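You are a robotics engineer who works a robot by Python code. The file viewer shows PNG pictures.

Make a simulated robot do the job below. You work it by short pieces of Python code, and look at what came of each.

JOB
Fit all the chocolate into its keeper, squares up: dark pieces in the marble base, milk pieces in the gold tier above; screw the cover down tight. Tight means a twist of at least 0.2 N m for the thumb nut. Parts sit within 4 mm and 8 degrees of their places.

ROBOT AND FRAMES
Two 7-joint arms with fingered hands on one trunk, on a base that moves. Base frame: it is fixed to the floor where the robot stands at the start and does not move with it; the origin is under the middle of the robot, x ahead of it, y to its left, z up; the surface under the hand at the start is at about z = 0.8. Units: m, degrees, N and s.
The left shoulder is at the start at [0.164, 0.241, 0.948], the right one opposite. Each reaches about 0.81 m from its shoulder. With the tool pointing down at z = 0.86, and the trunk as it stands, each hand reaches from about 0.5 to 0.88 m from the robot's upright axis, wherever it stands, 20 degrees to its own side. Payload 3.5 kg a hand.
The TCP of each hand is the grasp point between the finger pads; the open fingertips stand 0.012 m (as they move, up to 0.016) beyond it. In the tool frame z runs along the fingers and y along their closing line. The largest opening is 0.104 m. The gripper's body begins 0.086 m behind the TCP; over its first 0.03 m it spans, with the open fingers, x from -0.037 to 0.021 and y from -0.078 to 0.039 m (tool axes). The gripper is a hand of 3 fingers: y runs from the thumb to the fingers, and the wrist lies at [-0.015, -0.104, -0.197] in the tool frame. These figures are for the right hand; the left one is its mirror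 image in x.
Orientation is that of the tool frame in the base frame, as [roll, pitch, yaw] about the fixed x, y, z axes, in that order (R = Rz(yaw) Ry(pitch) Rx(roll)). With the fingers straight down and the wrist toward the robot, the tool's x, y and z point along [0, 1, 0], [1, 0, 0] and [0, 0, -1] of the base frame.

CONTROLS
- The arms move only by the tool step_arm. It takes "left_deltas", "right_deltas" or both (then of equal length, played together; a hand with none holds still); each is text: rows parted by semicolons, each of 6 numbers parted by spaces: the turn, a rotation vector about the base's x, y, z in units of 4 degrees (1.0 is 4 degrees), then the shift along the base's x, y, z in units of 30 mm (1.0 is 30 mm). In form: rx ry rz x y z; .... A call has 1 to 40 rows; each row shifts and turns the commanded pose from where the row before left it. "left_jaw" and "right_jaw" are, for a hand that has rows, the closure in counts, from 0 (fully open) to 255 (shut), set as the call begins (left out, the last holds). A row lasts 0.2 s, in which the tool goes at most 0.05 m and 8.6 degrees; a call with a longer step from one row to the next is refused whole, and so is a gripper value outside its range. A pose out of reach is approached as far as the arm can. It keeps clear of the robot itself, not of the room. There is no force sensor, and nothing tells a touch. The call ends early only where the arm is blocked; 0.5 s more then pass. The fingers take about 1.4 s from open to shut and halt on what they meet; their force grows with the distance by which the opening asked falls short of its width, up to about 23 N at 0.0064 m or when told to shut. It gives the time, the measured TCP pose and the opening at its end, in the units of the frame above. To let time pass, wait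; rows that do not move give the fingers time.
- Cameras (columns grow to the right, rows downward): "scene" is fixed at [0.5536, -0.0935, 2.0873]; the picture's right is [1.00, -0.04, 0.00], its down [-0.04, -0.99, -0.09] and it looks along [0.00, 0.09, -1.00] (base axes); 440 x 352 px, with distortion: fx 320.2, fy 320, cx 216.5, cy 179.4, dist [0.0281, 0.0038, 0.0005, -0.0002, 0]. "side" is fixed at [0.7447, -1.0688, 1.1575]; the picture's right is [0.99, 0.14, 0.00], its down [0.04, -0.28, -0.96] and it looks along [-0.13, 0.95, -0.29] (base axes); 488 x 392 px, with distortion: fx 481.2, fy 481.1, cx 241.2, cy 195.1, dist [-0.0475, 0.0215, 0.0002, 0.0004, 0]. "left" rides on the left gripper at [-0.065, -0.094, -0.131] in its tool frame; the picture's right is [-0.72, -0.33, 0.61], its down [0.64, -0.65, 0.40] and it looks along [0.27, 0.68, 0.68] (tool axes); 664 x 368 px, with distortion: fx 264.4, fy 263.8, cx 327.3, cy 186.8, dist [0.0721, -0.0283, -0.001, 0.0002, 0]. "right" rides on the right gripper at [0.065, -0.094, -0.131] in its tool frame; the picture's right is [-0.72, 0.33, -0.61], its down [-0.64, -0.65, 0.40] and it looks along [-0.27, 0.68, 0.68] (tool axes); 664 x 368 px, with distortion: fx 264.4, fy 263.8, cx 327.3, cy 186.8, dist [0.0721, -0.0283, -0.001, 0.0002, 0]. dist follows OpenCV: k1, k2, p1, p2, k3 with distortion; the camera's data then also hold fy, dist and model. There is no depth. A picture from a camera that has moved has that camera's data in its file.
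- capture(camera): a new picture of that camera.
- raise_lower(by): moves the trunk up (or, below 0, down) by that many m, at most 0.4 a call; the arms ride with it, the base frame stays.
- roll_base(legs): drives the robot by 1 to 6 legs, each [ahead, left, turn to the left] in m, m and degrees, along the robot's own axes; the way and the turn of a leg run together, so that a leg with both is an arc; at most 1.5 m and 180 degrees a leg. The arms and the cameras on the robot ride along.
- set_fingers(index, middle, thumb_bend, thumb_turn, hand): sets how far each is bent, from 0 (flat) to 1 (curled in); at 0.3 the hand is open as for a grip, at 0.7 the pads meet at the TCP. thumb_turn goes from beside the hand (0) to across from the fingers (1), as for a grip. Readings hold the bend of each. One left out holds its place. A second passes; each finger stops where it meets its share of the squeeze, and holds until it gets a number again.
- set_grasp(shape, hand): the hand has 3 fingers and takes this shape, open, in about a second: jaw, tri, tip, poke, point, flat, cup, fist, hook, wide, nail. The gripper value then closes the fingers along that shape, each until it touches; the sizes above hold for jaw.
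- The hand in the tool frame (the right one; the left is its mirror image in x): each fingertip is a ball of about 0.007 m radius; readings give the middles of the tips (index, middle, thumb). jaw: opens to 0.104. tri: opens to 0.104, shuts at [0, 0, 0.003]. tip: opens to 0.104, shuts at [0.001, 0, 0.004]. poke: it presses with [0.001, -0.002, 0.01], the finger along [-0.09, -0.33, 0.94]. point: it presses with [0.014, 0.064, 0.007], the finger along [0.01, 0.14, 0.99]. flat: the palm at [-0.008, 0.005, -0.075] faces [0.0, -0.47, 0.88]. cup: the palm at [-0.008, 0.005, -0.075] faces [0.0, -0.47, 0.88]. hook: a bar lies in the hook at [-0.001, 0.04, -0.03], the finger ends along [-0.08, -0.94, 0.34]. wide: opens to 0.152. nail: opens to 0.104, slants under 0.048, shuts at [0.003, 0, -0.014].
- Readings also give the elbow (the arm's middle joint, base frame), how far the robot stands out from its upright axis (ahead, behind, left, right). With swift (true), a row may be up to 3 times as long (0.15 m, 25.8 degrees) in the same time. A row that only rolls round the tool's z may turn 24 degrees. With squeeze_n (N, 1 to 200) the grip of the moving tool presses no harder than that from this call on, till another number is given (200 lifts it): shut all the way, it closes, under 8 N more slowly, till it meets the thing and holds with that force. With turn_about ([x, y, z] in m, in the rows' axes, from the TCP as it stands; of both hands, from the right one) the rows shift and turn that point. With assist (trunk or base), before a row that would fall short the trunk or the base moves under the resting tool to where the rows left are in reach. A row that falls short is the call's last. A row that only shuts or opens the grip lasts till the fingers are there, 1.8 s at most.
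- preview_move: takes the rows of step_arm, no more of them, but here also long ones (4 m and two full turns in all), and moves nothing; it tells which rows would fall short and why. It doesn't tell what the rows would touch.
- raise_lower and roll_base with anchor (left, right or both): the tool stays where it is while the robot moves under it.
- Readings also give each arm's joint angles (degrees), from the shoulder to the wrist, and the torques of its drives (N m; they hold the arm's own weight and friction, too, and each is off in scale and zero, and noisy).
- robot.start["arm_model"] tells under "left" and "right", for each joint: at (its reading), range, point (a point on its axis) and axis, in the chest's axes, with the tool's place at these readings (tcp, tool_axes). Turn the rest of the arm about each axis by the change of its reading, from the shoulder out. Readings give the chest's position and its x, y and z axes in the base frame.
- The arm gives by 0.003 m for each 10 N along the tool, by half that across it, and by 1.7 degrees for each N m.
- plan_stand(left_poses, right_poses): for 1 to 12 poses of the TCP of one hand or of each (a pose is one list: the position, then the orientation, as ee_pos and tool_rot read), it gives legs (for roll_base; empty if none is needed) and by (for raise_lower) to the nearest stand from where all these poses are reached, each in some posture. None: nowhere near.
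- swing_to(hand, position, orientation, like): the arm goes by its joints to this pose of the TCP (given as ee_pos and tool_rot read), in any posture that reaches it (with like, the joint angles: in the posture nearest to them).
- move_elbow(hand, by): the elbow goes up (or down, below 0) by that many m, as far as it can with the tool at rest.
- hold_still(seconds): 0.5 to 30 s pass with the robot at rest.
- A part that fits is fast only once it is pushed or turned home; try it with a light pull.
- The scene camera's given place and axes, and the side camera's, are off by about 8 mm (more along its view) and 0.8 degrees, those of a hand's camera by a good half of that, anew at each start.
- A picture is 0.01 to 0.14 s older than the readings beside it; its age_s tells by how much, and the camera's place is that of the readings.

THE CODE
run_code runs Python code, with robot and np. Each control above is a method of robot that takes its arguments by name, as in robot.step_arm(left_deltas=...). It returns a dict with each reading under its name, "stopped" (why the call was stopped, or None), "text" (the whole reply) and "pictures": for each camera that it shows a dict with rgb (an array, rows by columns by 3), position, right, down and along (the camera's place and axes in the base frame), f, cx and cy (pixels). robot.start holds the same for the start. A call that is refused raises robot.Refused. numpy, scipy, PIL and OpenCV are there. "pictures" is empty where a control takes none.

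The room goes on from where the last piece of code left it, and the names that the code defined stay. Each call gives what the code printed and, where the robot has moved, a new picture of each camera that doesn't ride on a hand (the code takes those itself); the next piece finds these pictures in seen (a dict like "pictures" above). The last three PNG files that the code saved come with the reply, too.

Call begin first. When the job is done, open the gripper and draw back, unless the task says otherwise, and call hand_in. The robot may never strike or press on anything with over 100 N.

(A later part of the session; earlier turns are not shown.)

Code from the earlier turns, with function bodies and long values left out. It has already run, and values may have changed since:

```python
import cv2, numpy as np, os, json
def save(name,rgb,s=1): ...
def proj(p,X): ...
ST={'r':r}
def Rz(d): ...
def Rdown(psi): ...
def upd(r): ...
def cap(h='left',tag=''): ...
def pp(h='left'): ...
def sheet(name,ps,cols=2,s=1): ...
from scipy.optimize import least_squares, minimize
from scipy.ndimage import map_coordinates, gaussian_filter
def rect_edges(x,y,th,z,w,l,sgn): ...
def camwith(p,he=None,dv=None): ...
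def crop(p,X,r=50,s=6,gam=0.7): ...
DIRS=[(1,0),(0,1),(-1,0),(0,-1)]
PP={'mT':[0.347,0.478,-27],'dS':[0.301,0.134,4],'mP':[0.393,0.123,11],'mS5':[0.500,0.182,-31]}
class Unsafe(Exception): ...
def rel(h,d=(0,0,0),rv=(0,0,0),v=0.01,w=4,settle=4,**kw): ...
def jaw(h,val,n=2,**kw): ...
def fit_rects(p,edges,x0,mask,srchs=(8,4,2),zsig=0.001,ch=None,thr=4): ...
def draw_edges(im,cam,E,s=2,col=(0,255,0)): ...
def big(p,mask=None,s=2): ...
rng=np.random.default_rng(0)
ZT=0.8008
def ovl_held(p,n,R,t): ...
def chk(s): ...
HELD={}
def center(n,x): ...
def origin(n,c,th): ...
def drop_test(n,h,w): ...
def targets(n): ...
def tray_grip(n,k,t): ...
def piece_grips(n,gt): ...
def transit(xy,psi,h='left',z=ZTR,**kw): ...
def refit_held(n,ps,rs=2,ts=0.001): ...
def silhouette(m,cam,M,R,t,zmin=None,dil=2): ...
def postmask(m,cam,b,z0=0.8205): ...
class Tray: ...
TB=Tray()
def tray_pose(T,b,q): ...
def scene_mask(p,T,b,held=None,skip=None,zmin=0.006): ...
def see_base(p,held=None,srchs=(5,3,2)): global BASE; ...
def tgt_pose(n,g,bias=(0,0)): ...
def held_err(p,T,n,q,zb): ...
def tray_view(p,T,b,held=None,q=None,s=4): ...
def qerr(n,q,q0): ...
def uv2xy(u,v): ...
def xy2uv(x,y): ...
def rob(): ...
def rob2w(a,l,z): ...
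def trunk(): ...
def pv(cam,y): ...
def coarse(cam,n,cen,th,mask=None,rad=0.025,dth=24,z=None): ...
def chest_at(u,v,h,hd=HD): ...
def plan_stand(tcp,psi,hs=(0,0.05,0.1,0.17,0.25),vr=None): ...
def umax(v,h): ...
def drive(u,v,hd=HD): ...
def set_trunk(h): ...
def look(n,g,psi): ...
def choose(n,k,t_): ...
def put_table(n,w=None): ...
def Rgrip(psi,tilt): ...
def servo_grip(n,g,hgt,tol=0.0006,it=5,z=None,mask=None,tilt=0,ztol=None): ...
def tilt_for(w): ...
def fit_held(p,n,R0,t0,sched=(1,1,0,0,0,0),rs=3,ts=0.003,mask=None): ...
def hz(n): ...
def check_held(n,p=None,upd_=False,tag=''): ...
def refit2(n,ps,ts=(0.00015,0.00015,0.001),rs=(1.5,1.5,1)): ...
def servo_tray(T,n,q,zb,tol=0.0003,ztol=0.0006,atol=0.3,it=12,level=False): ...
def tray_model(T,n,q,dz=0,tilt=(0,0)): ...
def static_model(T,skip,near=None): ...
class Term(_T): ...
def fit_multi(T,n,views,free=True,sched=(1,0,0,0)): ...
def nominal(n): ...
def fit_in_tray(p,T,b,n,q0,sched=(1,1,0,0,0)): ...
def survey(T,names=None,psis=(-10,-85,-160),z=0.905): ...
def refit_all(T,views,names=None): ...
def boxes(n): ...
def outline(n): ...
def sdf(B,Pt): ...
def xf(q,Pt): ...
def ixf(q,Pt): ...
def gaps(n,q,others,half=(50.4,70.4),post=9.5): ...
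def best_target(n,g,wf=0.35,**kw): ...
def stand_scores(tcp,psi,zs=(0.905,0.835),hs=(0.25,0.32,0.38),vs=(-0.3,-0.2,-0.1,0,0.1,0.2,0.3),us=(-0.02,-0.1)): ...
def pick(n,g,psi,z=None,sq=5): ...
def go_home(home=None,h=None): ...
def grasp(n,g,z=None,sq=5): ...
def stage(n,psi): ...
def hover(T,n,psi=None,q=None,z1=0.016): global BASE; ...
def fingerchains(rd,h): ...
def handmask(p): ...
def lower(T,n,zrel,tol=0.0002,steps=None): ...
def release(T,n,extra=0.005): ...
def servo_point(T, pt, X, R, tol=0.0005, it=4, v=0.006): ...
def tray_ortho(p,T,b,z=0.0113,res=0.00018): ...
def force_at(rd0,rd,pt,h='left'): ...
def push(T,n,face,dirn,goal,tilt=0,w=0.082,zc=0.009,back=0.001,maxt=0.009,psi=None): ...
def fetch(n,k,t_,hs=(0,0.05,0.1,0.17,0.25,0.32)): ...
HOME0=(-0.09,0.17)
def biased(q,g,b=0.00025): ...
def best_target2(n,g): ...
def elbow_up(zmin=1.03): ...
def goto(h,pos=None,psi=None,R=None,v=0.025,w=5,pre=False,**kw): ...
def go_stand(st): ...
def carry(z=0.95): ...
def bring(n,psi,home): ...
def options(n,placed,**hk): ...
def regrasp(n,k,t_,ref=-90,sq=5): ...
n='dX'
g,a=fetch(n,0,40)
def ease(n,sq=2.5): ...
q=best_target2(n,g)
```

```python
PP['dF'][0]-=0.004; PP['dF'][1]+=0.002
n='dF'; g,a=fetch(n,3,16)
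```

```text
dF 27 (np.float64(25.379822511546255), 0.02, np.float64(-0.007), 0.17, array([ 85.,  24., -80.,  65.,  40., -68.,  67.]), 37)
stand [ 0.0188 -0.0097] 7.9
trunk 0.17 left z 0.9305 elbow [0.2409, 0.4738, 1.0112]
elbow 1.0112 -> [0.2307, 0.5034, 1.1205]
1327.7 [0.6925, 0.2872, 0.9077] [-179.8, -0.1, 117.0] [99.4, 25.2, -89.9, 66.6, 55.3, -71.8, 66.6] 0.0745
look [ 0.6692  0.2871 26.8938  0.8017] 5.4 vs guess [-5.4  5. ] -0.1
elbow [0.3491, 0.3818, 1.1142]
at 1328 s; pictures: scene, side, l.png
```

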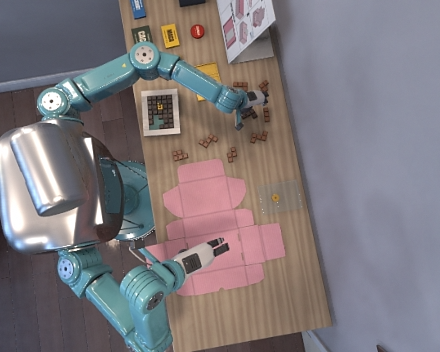

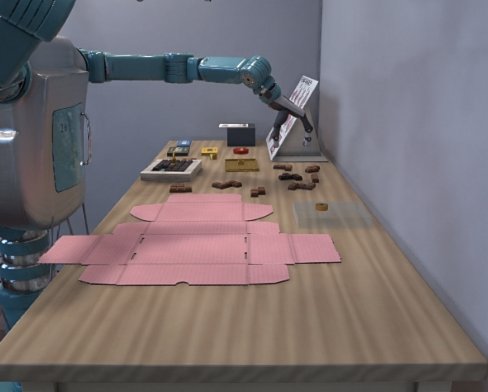

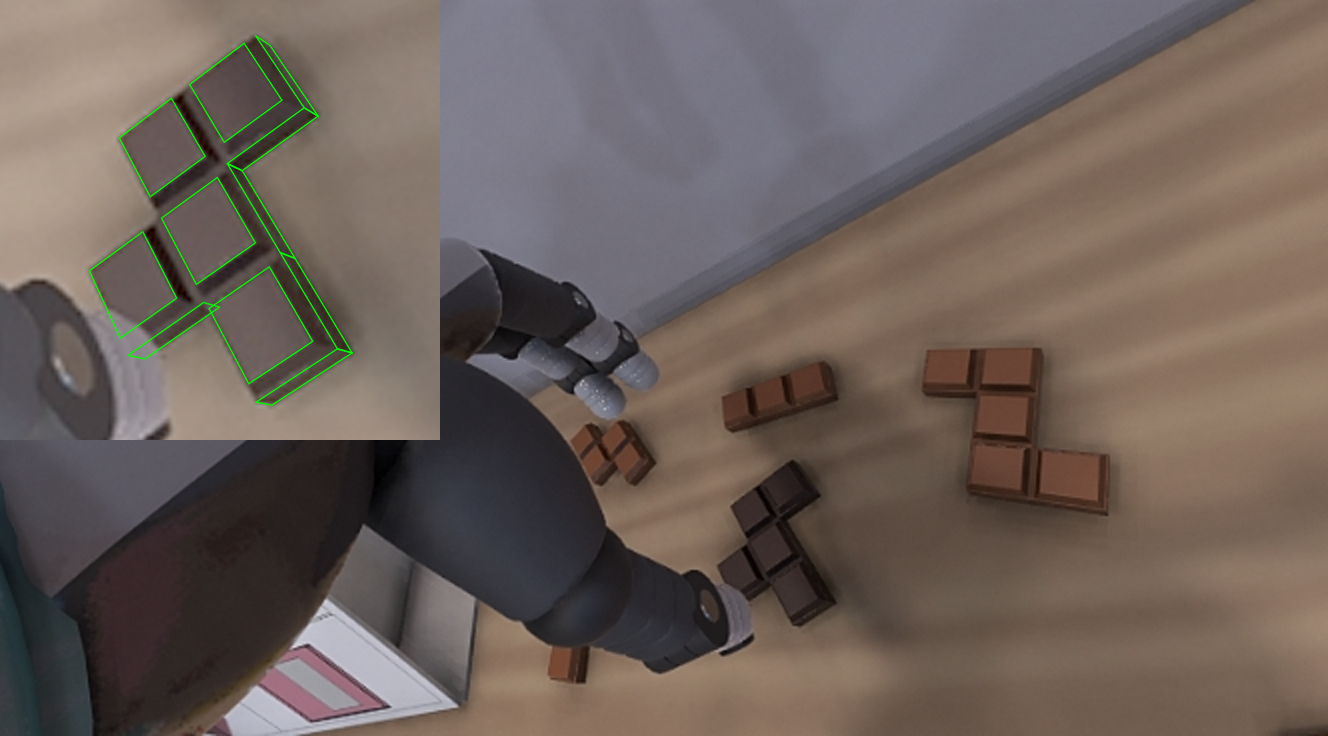

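```python
pick(n,g,a); bring(n,-80,(-0.02,0.08))
q=best_target2(n,g); hover(TB,n,q=biased(q,g,0.0003),z1=0.018); lower(TB,n,0.0112,tol=0.00013)
```

```text
seen 6.2 moved [ 0.5 -1.2]
servo 1 [ 0.7 -0.3 -0.7] [ 0.1 -0.4 -0.1] 6.4
servo 2 [-0.4 -0.1  0.1] [ 0.1  0.1 -0.1] 6.2
free height 10.63 TP z 0.8124 dtorque [-2.63  0.25 -0.97 -0.07  0.36 -0.09 -0.01]
closed [ 4.09  3.65 10.88] 6.2
in hand lifted [-0.1   0.04  0.76] [-0.8  0.1  0.2] 5.6 0.0548
refit [0.04 0.14 0.06] [-0.5 -0.1  0.1] 6.1 centre [ 4.04  3.94 11.7 ] tilt [-1.2 -0.2]
trunk 0.32 left z 1.1005 elbow [0.2224, 0.466, 1.2107]
stand [-0.0215  0.0798] 7.3
in hand staged [-0.06  0.09  0.05] [ 1.6 -0.3 -0.4] 5.7 0.0544
refit [-0.02  0.15  0.15] [ 1.5 -0.2 -0.5] 6.2 centre [ 4.01  3.95 11.85] tilt [ 0.3 -0. ]
target offset [-0.07  0.33  0.37] {'wall': 0.77, 'dW': 1.27, 'dL': 1.67, 'dI': 0.92, 'dX': 0.91}
tray [ 0.3347  0.3106  2.135  -0.    ]
tray servo z=40.0 1 [-0.49 -0.26 -0.71] -0.09 tilt [ 0.1 -0.2]
in hand  [0.07 0.08 0.29] [-0.4  0.3 -0.1] 7.3 0.0544
in hand  [0.07 0.01 0.21] [-0.2  0.1  0.1] 6.8 0.0544
tray servo z=18.0 1 [-0.23  0.51 -0.42] -0.09 tilt [ 0.  -0.1]
in hand  [ 0.09 -0.03  0.2 ] [ 0.4 -0.5 -0.2] 7.2 0.0544
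tray servo z=11.2 19 [-0.24  0.6   0.21] -0.12 tilt [ 0.1 -0.3]
in hand  [ 0.04 -0.03  0.16] [ 0.2 -0.5 -0.1] 6.1 0.0544
[10.62, 3.45, 6.95, 2.38, 0.6, 0.31, 0.11]
at 1387 s; pictures: scene, side, a.png, t.png
```

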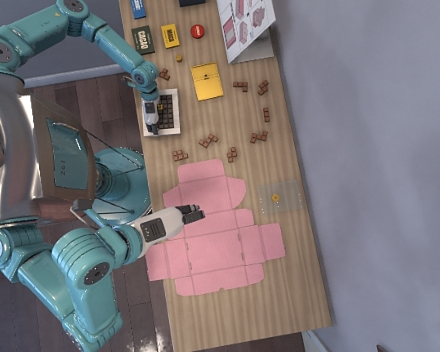

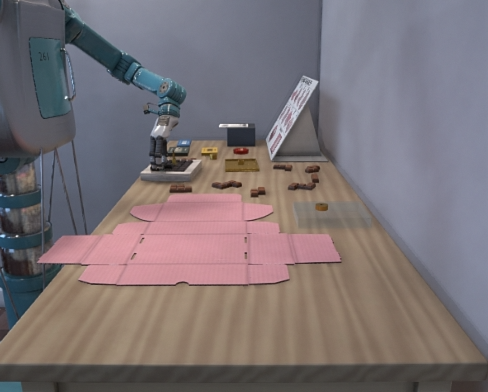

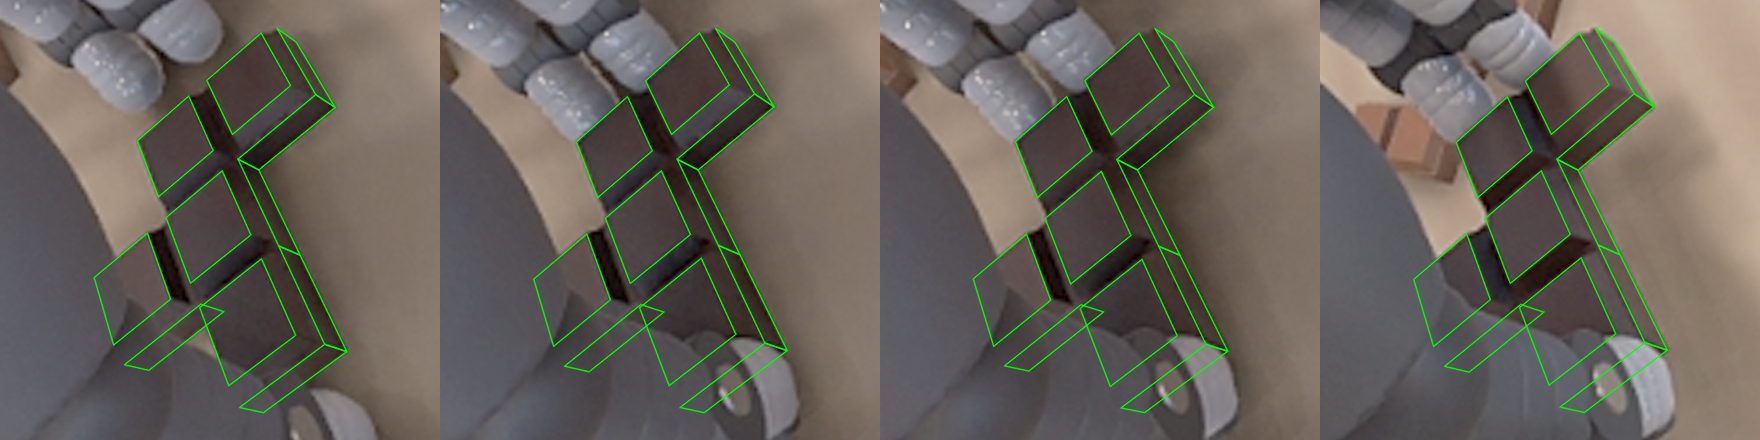

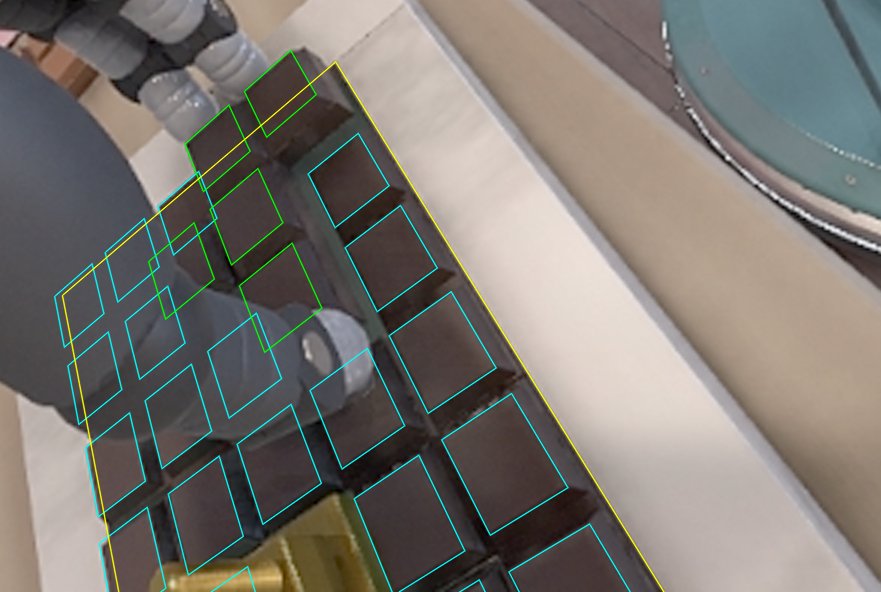

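```python
def fine(T,n,zb,tol=0.00018,ztol=0.0006,it=40,verbose=False):
    q=ST['q']; L=[]
    for k in range(it):
        p=cap(); d,dth,c,Rw,b=held_err(p,T,n,q,zb); L.append(np.r_[d*1000,dth].round(2)); sl=1+0.02*k
        if np.abs(d[:2]).max()<tol*sl and abs(d[2])<ztol and abs(dth)<0.3: break
        if k==it-1: break
        rel('left',d*0.4+rng.normal(0,0.00008,3),(rng.normal(0,0.02),rng.normal(0,0.02),dth*0.4+rng.normal(0,0.04)),settle=2)
    if verbose: print(np.array(L))
    print('fine',k,L[-1]); return p,b
p,b=fine(TB,n,0.0112,verbose=True); check_held(n,p)
```

```text
[[-0.24  0.6   0.21 -0.12]
 [-0.2   0.56  0.21 -0.11]
 [-0.24 -0.69  0.07 -0.09]
 [-0.19  0.34  0.38 -0.11]
 [-0.22  0.47  0.31 -0.1 ]
 [-0.22  0.43  0.33 -0.11]
 [-0.07  0.24  0.27  0.41]
 [-0.31  0.31  0.37 -0.09]
 [-0.17  0.15  0.42 -0.08]]
fine 8 [-0.17  0.15  0.42 -0.08]
in hand  [ 0.03 -0.01  0.21] [ 0.2 -0.4 -0.2] 6.2 0.0544
at 1393 s; pictures: scene, side
```

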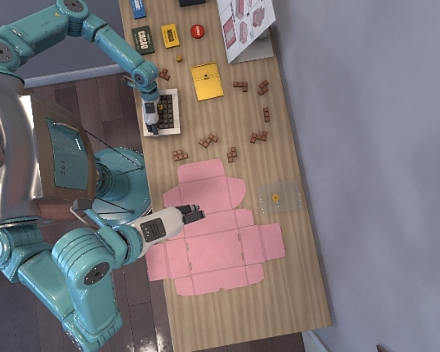

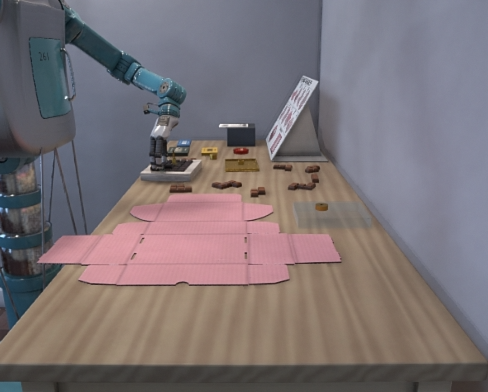

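```python
release(TB,n); survey(TB,psis=(-30,-90,-150))
```

```text
released [0.11 0.3  0.02] 5.9
dS xy,deg [0.62 0.78 0.32] z -0.34 tilt [0.4 0.2] 6.9
dW xy,deg [-0.13  0.58  0.21] z 0.10 tilt [ 0.8 -0.3] 9.6
dZ xy,deg [-0.54 -0.18  0.25] z -0.25 tilt [ 0.2 -0.4] 8.9
dJ xy,deg [0.   0.05 0.2 ] z -0.19 tilt [ 0.  -0.1] 7.6
dL xy,deg [ 0.63 -0.29  0.13] z -0.06 tilt [0.3 0.2] 6.3
dI xy,deg [-0.17  1.12 -0.16] z 0.05 tilt [ 0.3 -1.2] 7.0
dX xy,deg [-0.25  0.57  0.11] z 0.05 tilt [0.2 0.3] 7.3
dF xy,deg [0.11 0.19 0.34] z 0.10 tilt [ 0.4 -0.1] 7.4
at 1407 s; pictures: scene, side, s.png
```

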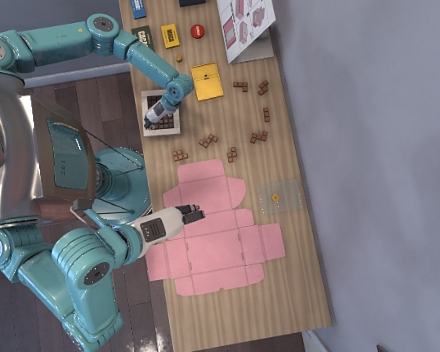

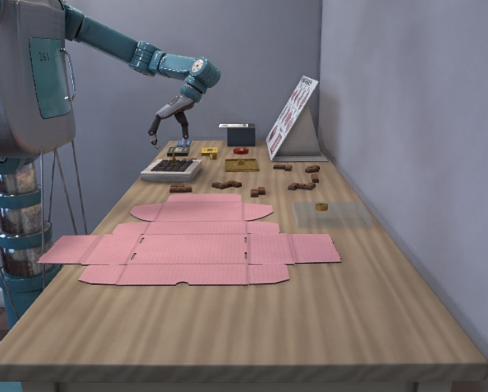

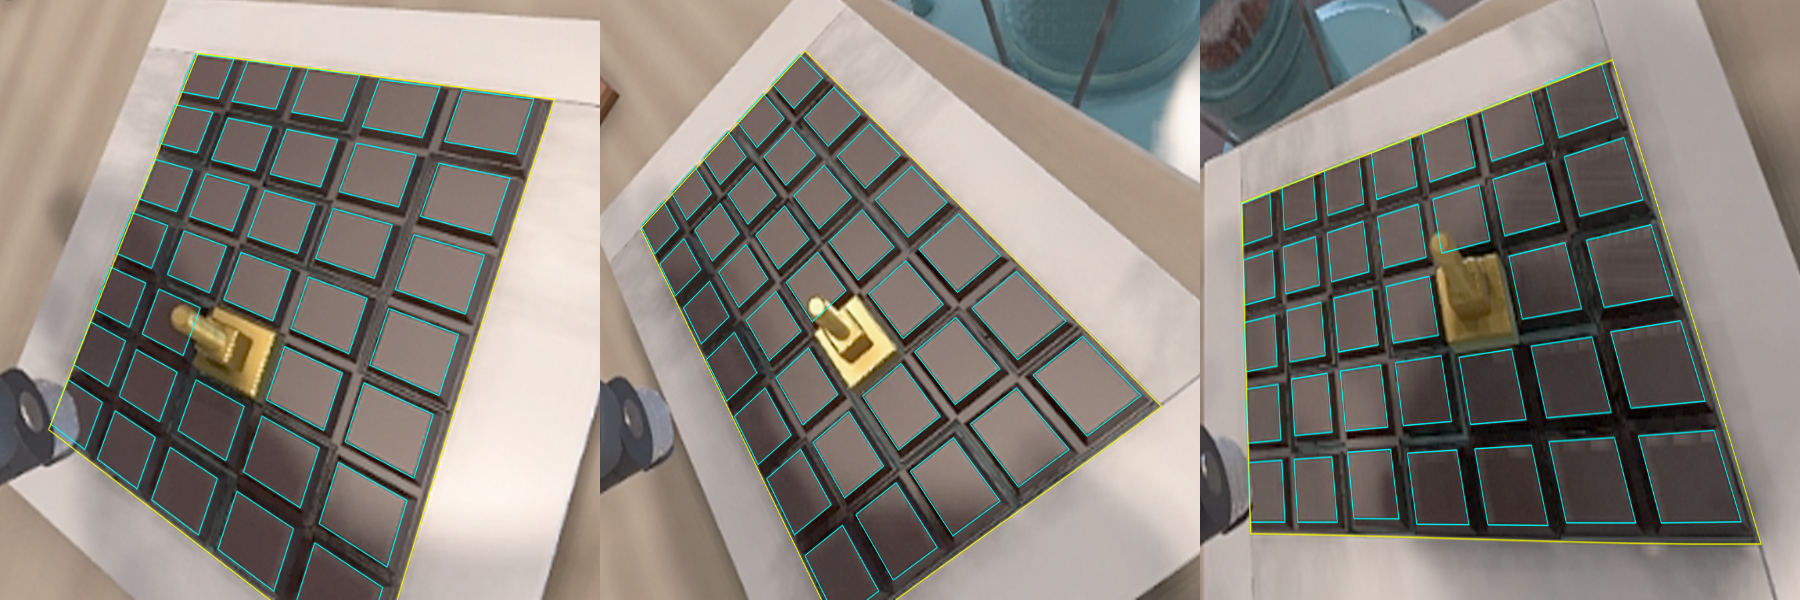

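```python
drive(0.0,0.2); TV=[]
for a,z in((-110,0.91),(-60,0.88),(-15,0.88),(30,0.89)):
    c=np.array([0.532,0.44,0])+Rdown(a)@[0.045,0.01,0]
    try:
        transit(c,a,z=0.91,left_jaw=0); goto('left',(c[0],c[1],z),a); TV.append(cap()); pp()
    except Unsafe as e: print(a,e)
sheet('a.png',[v['rgb'][40:368,250:664] for v in TV],2,2)
```

```text
stand [-0.0029  0.1974] 7.7
slower (False, np.float64(26.00594717892195), np.float64(9.34120204254692), array([  76.,    8.,  -70.,   23.,  102.,  -87., -109.]))
-110 (False, np.float64(19.401668765579423), np.float64(12.598096512805965), array([  76.,    8.,  -69.,   22.,  101.,  -87., -109.]))
slower (False, np.float64(9.593703368234138), np.float64(9.340135506627927), array([ 75.,   8., -63.,  11., 100., -64., -79.]))
-60 (False, np.float64(5.932570116305694), np.float64(9.340142620133221), array([ 75.,   8., -63.,  11., 100., -64., -79.]))
1418.5 [0.5519, 0.4801, 0.879] [-179.7, -0.2, 75.3] [59.9, 32.0, -66.7, 67.9, 54.3, -46.1, 12.6] 0.0982
1424.9 [0.5183, 0.4858, 0.8895] [179.9, 0.1, 120.1] [54.9, 30.4, -64.9, 84.0, 21.4, -76.2, 73.5] 0.0982
at 1426 s; pictures: scene, side, a.png
```

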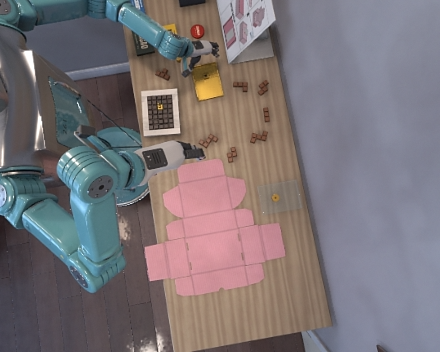

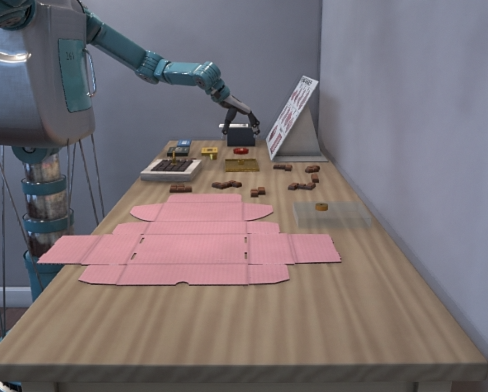

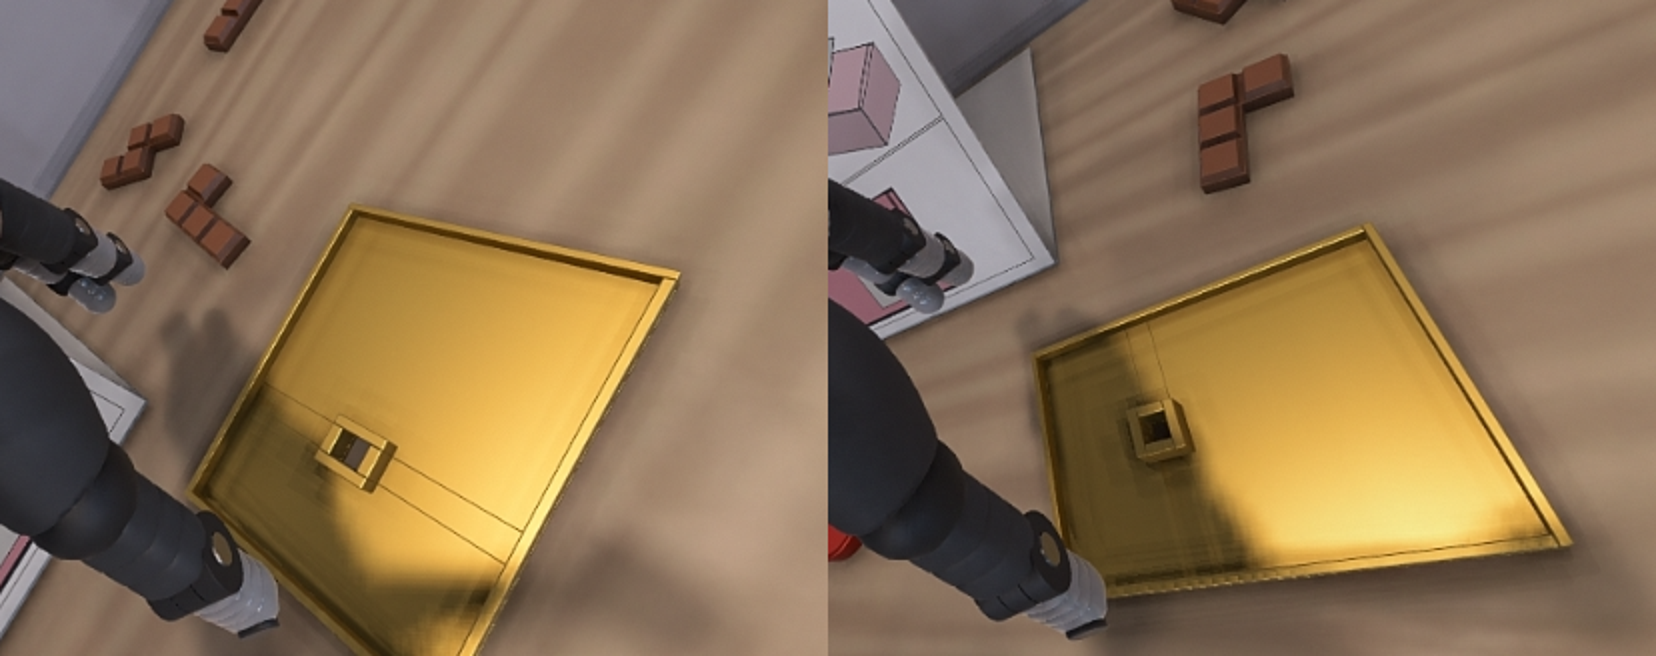

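```python
transit((0.50,0.42),0,z=0.93); set_trunk(0.22); elbow_up(1.08)
for c,a,z in(((0.43,0.44),20,0.90),((0.53,0.46),-50,0.87),((0.56,0.45),-90,0.87)):
    try:
        transit(c,a,z=0.91); goto('left',(c[0],c[1],z),a); TV.append(cap()); pp()
    except Unsafe as e: print(a,e)
sheet('a.png',[v['rgb'][40:368,250:664] for v in TV[2:]],2,2)
sheet('b.png',[crop(camwith(v),(0.526,0.462,0.81),32,7,1) for v in TV],3)
```

```text
trunk 0.22 left z 0.9295 elbow [0.2101, 0.604, 1.0035]
elbow 1.0035 -> [0.2249, 0.6481, 1.0996]
1441.1 [0.4282, 0.4397, 0.9016] [-179.7, 0.1, 110.1] [72.7, 45.2, -75.8, 124.6, 35.5, -94.1, 85.1] 0.0982
1448.5 [0.5287, 0.4595, 0.871] [179.9, 0.2, 39.9] [76.5, 41.8, -74.0, 79.5, 90.3, -54.0, -28.0] 0.0982
1455.5 [0.561, 0.4499, 0.8689] [-179.6, 0.2, -0.4] [87.4, 5.9, -70.0, 6.5, 106.2, -87.5, -101.8] 0.0982
at 1456 s; pictures: scene, side, a.png, b.png
```

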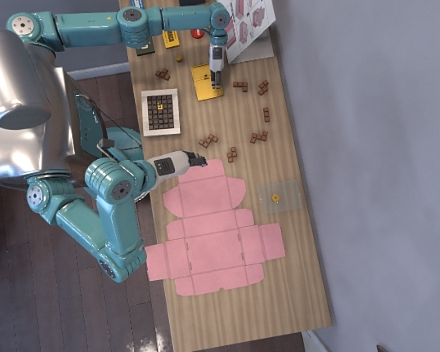

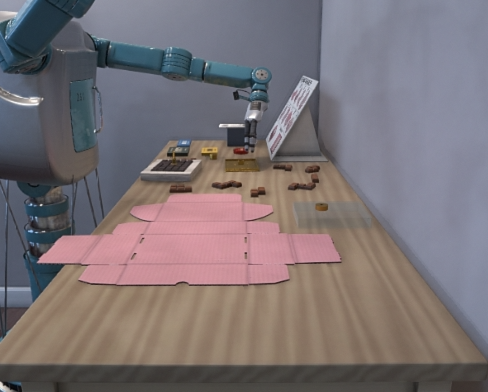

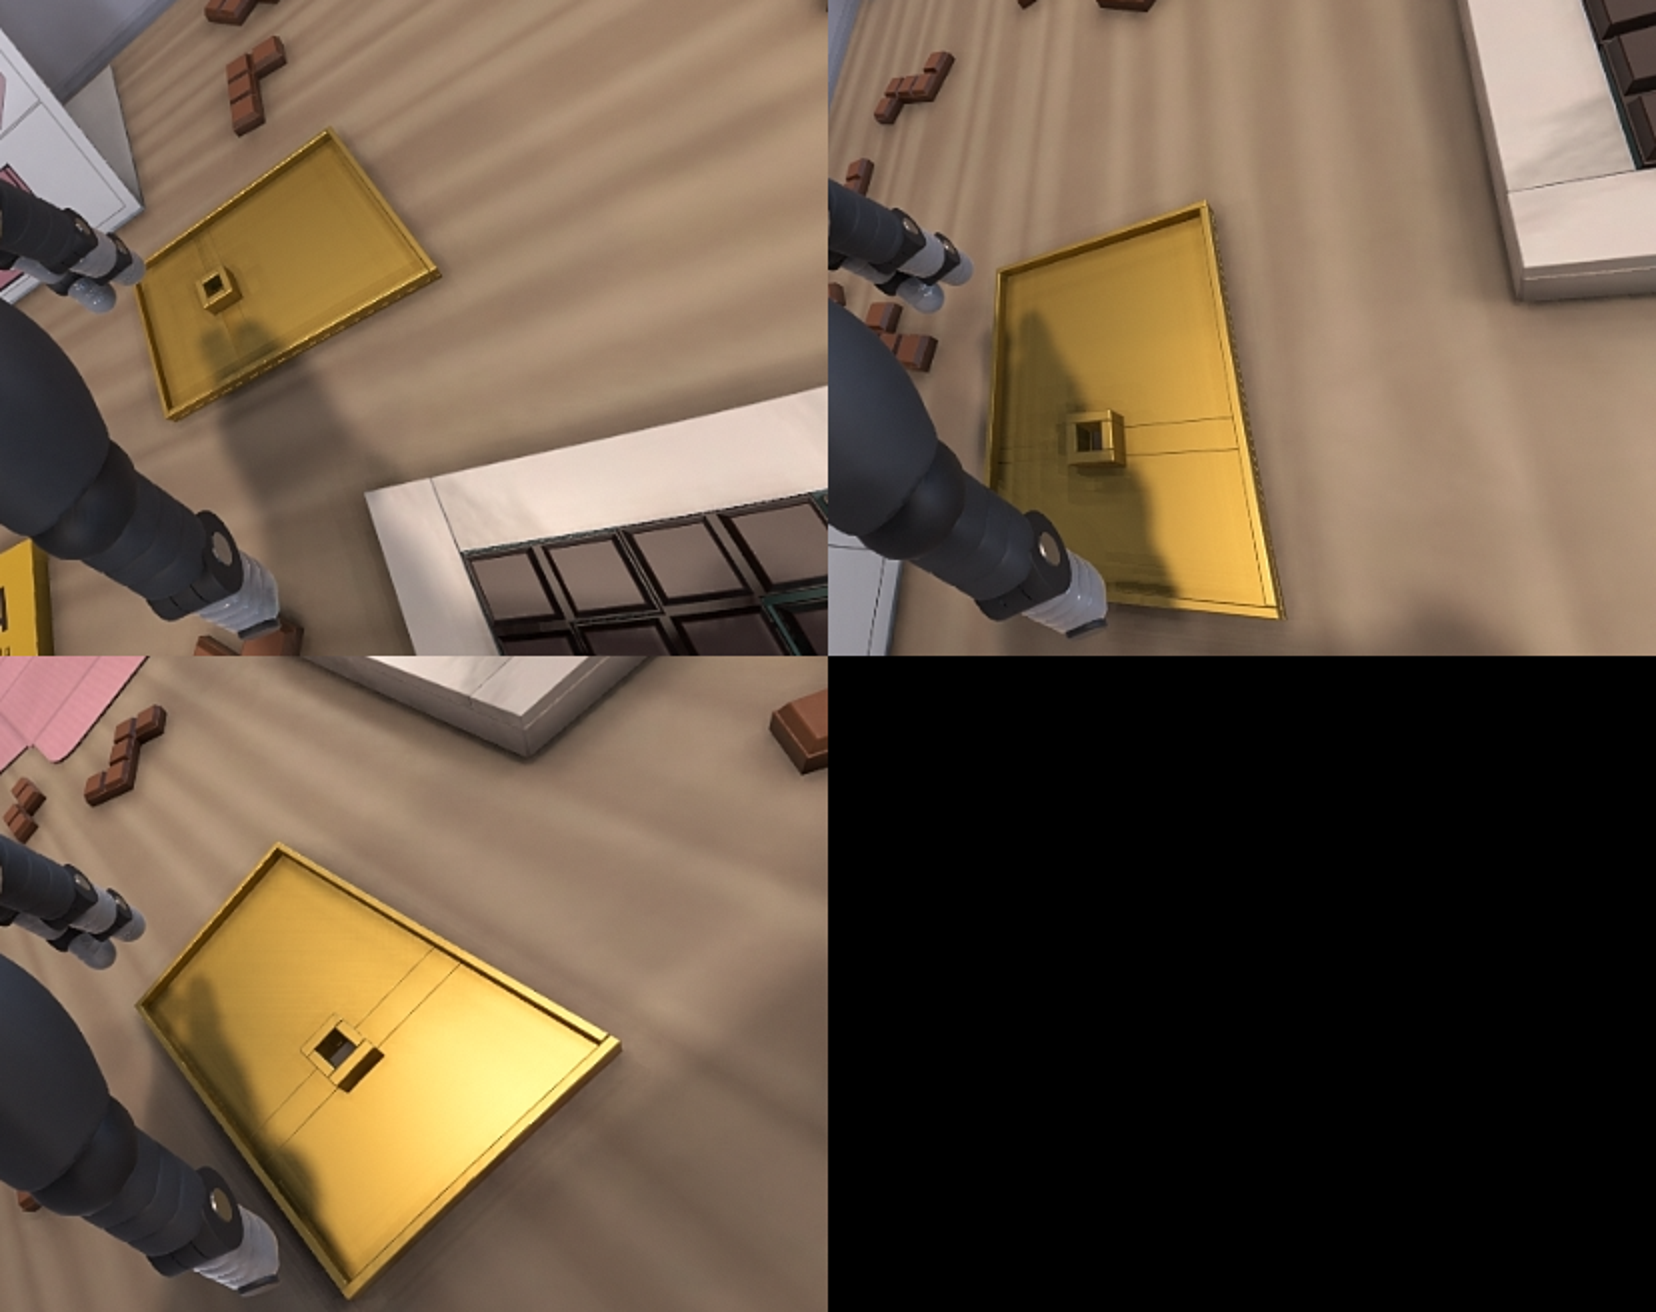

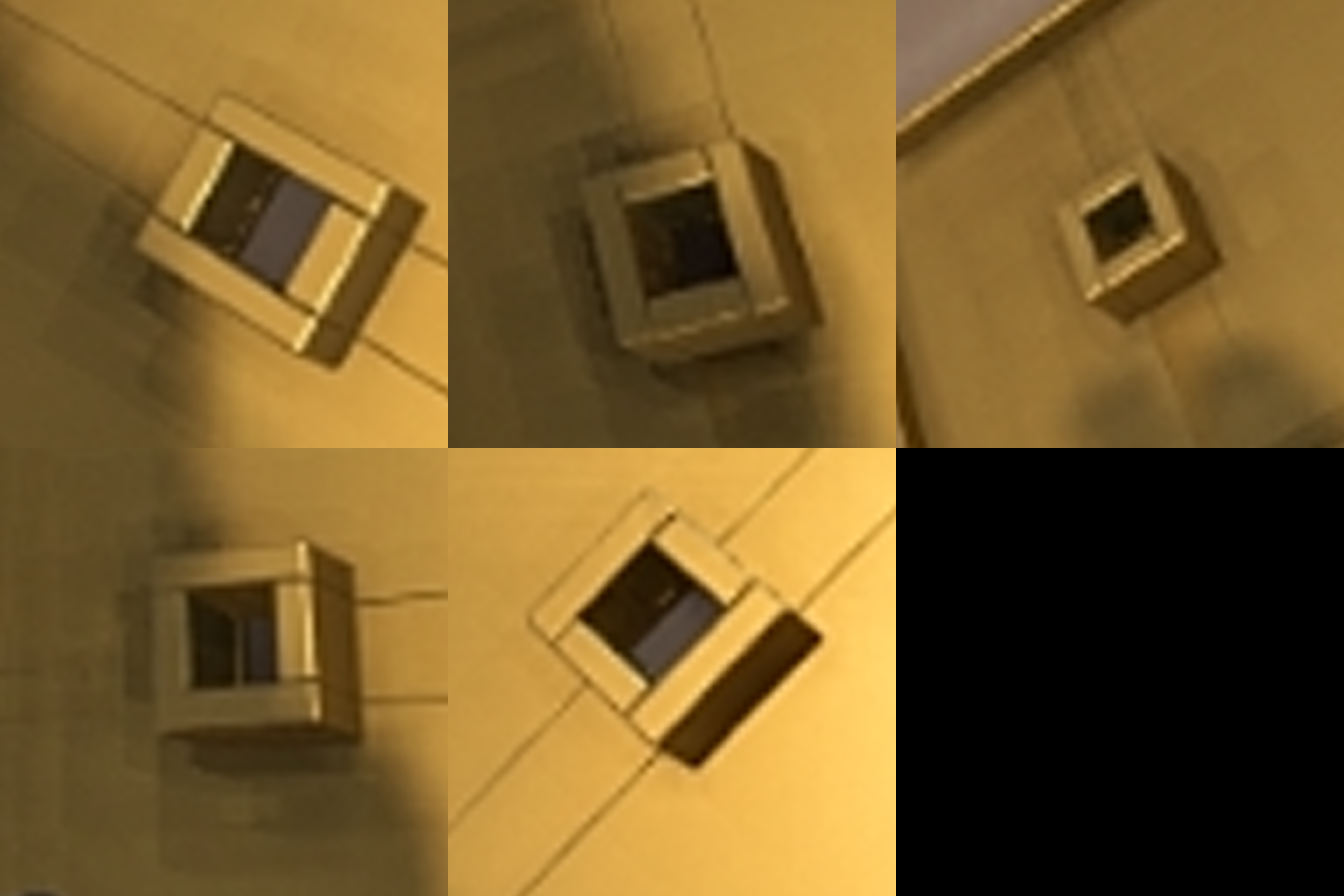

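```python
goto('left',(0.50,0.42,0.92),-60,v=0.008,w=2.5,force=True); pp(); print(ST['r']['left_elbow'])
from scipy.special import erf
def wall_segs(cx,cy,ax,ay,w,zi,zt,zo,L=0.014,inset=0.004):
    out=[]
    for k,(dx,dy) in enumerate(DIRS):
        n=np.array([dx,dy,0.]); t=np.array([-dy,dx,0.]); a,l=(ax,ay) if dx else(ay,ax); m=max(1,int(round(2*(l-inset)/L))); hl=(l-inset)/m
        for i in range(m):
            c=np.array([cx,cy,0])+t*(-(l-inset)+hl*(2*i+1))
            out.append((np.array([c+n*a+[0,0,zi],c+n*a+[0,0,zt],c+n*(a+w)+[0,0,zt],c+n*(a+w)+[0,0,zo]]),n,t,hl))
    return out
def tier_segs(D,collar=True):
    ax,ay,w,zf,zt,ci,cw,cz=D
    S=wall_segs(0,0,0.0503,0.0703,w,zf,zt,0); 
    for s in S: s[0][:]+=s[1]*((ax-0.0503) if s[1][0] else(ay-0.0703))
    if collar:
        C=wall_segs(0,0.02,0.005,0.005,cw,0,cz,zf,inset=0.0012)
        for s in C: s[0][:]+=s[1]*(ci-0.005)
        S+=C
    return S
class Prof:
    def __init__(s,cam,segs,R,t,mask,pad=4,sig=0.62):
        s.cam=cam; s.it=[]; s.sig=sig; I=cam['rgb'].astype(np.float32); H,W=I.shape[:2]
        for i,(Q,n,tt,hl) in enumerate(segs):
            X=Q@R.T+t; nw=R@n; tw=R@tt; use=[1,2]
            if (cam['position']-X[1])@nw<0: use=[0,1,2]
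            elif (cam['position']-X[2])@nw>0: use=[1,2,3]
            u=proj(cam,X); ua,ub=proj(cam,np.array([X[2]-tw*hl,X[2]+tw*hl])); 
            if min(u.min(),ua.min(),ub.min())<-100: continue
            d=(ub-ua)/np.linalg.norm(ub-ua); nn=np.array([-d[1],d[0]]); nn*=np.sign((u[2]-u[1])@nn); o=u[2].copy(); br=(u[use]-o)@nn
            ss=np.arange(br.min()-pad,br.max()+pad,0.5); m=max(3,int(np.linalg.norm(ub-ua))); al=np.linspace(-1,1,m)
            u1=proj(cam,X[1]+tw*hl*al[:,None]); u2=proj(cam,X[2]+tw*hl*al[:,None]); w0=(u[2]-u[1])@nn; sc=((u2-u1)@nn)/w0
            pts=u2[:,None]+(sc[:,None]*ss[None])[...,None]*nn
            ok=(pts[...,0]>1)&(pts[...,0]<W-2)&(pts[...,1]>1)&(pts[...,1]<H-2)
            pi=np.clip(np.round(pts).astype(int),0,[W-1,H-1]); ok&=mask[pi[...,1],pi[...,0]]==0
            core=(ss>-1.5)&(ss<br.max()+2); rows=ok[:,core].all(1)
            if rows.sum()<max(3,m*0.4): continue
            ok=ok[rows]; pts=pts[rows]; cols=ok.all(0)
            v=cv2.remap(I,pts[...,0].astype(np.float32),pts[...,1].astype(np.float32),cv2.INTER_LINEAR).mean(0)
            s.it.append((i,use,o,nn,ss[cols],v[cols],np.sqrt(rows.sum()/15)))
    def res(s,segs,R,t):
        if not s.it: return np.zeros(0)
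        U=proj(s.cam,np.array([segs[i[0]][0] for i in s.it])@R.T+t); out=[]
        for (i,use,o,nn,ss,v,w),u in zip(s.it,U):
            br=(u[use]-o)@nn; A=np.c_[np.ones_like(ss),0.5*erf((ss[:,None]-br)/(s.sig*1.414)),np.maximum(ss-br.max(),0)*0.1]
            co=np.linalg.solve(A.T@A+np.diag([1e-6]+[0.03]*len(use)+[0.05]),A.T@v); out.append(((A@co-v)*w).ravel())
        return np.concatenate(out)
def sil_edges(cam,R,t,D):
    ax,ay,w,zf,zt=D[:5]; E=[]
    for (A,B,n) in rect_edges(0,0,0,0,2*(ax+w),2*(ay+w),1):
        vis=(cam['position']-(R@A+t))@(R@-n)>0; z=np.array([0,0,0 if vis else zt]); E.append((R@(A+z)+t,R@(B+z)+t,R@n))
    return E
def goldch(p):
    if 'Gd' not in p:
        I=p['rgb'].astype(float); p['Gd']=gaussian_filter(200*np.clip((I[...,1]-I[...,2])/(I[...,1]+12),0,0.55),0.7)
    return p['Gd']
TD=np.array([0.0503,0.0703,0.003,0.002,0.008,0.005,0.004,0.013])
def tier_coarse(p,x0,z0,mask,srchs=(14,7,3)):
    cam=camwith(p); return fit_rects(p,lambda x:sil_edges(cam,Rz(x[2]),np.array([x[0],x[1],z0+x[3]]),TD),x0,mask,srchs,zsig=0.0004,ch=goldch(p))
xs=[]
for p in TV:
    x,e,nn=tier_coarse(p,[0.529,0.443,8],ZT,handmask(p)); print(x,round(e,2),nn); xs.append(x)
x0=np.r_[np.median(xs,0)[:3],TD,np.zeros(3*len(TV))]
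def un(x,i): return tier_segs(x[3:11]),Rz(x[2]),np.array([x[0],x[1],ZT])+x[11+3*i:14+3*i]
for sig,pad in((1.2,5),(0.8,4),(0.62,4),(0.62,4)):
    PR=[Prof(camwith(p),*un(x0,i),handmask(p),pad,sig) for i,p in enumerate(TV)]
    s=least_squares(lambda x:np.r_[np.concatenate([PR[i].res(*un(x,i)) for i in range(len(TV))])/8,np.repeat(x[11:]/0.0004,12)],x0,loss='soft_l1',x_scale=np.r_[1e-3,1e-3,1,np.ones(len(x0)-3)*1e-3],max_nfev=12,diff_step=None); x0=s.x
    print(x0[:3],(x0[3:11]*1000).round(2),s.cost)
print((x0[11:].reshape(-1,3)*1000).round(2))
```

```text
1462.2 [0.5009, 0.4198, 0.9197] [179.8, 0.1, 30.2] [81.1, 43.0, -74.1, 89.0, 93.7, -59.5, -27.9] 0.0982
[0.2192, 0.6617, 1.1091]
[ 0.5257  0.4388 10.4516  0.002 ] 0.14 [42, 42, 8, 54]
[ 0.5262  0.4395 10.4435  0.0023] 0.2 [48, 39, 22, 55]
[ 0.5264  0.4392 10.7105 -0.0009] 0.17 [22, 27, 15, 38]
[ 0.5264  0.4396 10.5615  0.0021] 0.28 [27, 22, 16, 52]
[ 0.5269  0.4389 10.2916  0.0043] 0.26 [24, 41, 46, 50]
[ 0.5264  0.439  10.4987] [50.44 70.77  2.26  2.37  8.72  5.54  3.75 13.95] 6338.53919664084
[ 0.5264  0.439  10.5013] [50.42 70.68  2.39  2.18  8.67  5.51  3.86 13.78] 4184.360427162608
[ 0.5264  0.439  10.5056] [50.4  70.58  2.45  2.2   8.88  5.5   3.81 13.92] 3825.093779876104
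[ 0.5265  0.439  10.5035] [50.39 70.56  2.45  2.24  8.93  5.49  3.82 13.97] 3876.523620283442
[[ 0.23 -0.82 -1.57]
 [ 0.23  0.76 -0.46]
 [-0.97  0.45  0.72]
 [-0.43  0.04  0.49]
 [ 0.36 -0.6   0.6 ]]
at 1462 s; pictures: scene, side
```

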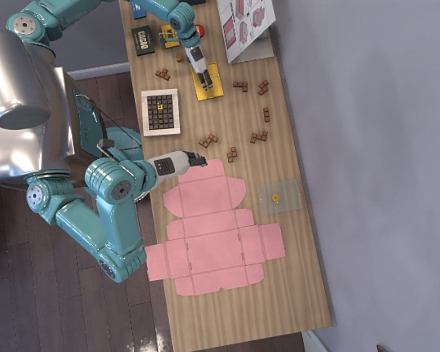

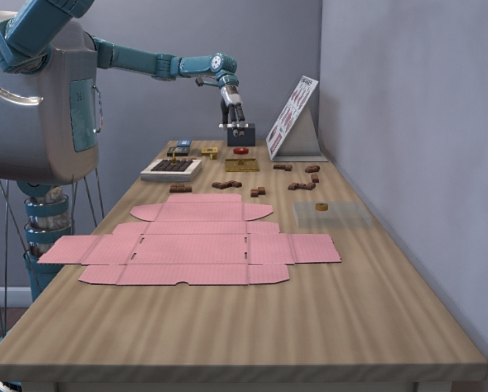

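```python
TD=x0[3:11].copy(); TSEG=tier_segs(TD); TIER=x0[:3].copy()
def draw_tier(im,cam,R,t,s=2,D=None):
    ax,ay,w,zf,zt,ci,cw,cz=TD if D is None else D; E=[]
    for cy,a,b,z in((0,ax,ay,zt),(0,ax+w,ay+w,zt),(0.02,ci,ci,cz),(0.02,ci+cw,ci+cw,cz)):
        E+=[(R@A+t,R@B+t,0) for A,B,_ in rect_edges(0,cy,0,z,2*a,2*b,1)]
    return draw_edges(im,cam,E,s)
i=3; im=draw_tier(big(TV[i],s=5),camwith(TV[i]),*un(x0,i)[1:],s=5); save('a.png',im[650:1780,1600:2450])
upd(robot.set_grasp(shape='wide',hand='left'))
for j in(0,40,60,80,100):
    r=jaw('left',j,4,squeeze_n=200); print(j,r['left_width'],r['left_fingertips'])
jaw('left',50,4); p=cap(); save('l.png',big(p,handmask(p)))
```

```text
0 0.1516 [[-0.0061, 0.0817, -0.0143], [0.0107, 0.0837, -0.0125], [-0.0004, -0.0827, -0.015]]
40 0.1286 [[-0.006, 0.0698, -0.0051], [0.0113, 0.0709, -0.0033], [0.0006, -0.0718, -0.0049]]
60 0.1158 [[-0.0056, 0.0636, -0.0016], [0.0113, 0.0653, 0.0015], [-0.0004, -0.0647, -0.0022]]
80 0.1044 [[-0.0064, 0.058, 0.0033], [0.0105, 0.0591, 0.0046], [-0.0002, -0.0589, 0.0017]]
100 0.094 [[-0.0066, 0.0525, 0.0039], [0.0113, 0.0533, 0.0041], [0.0005, -0.054, 0.0037]]
at 1474 s; pictures: scene, side, a.png, l.png
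```

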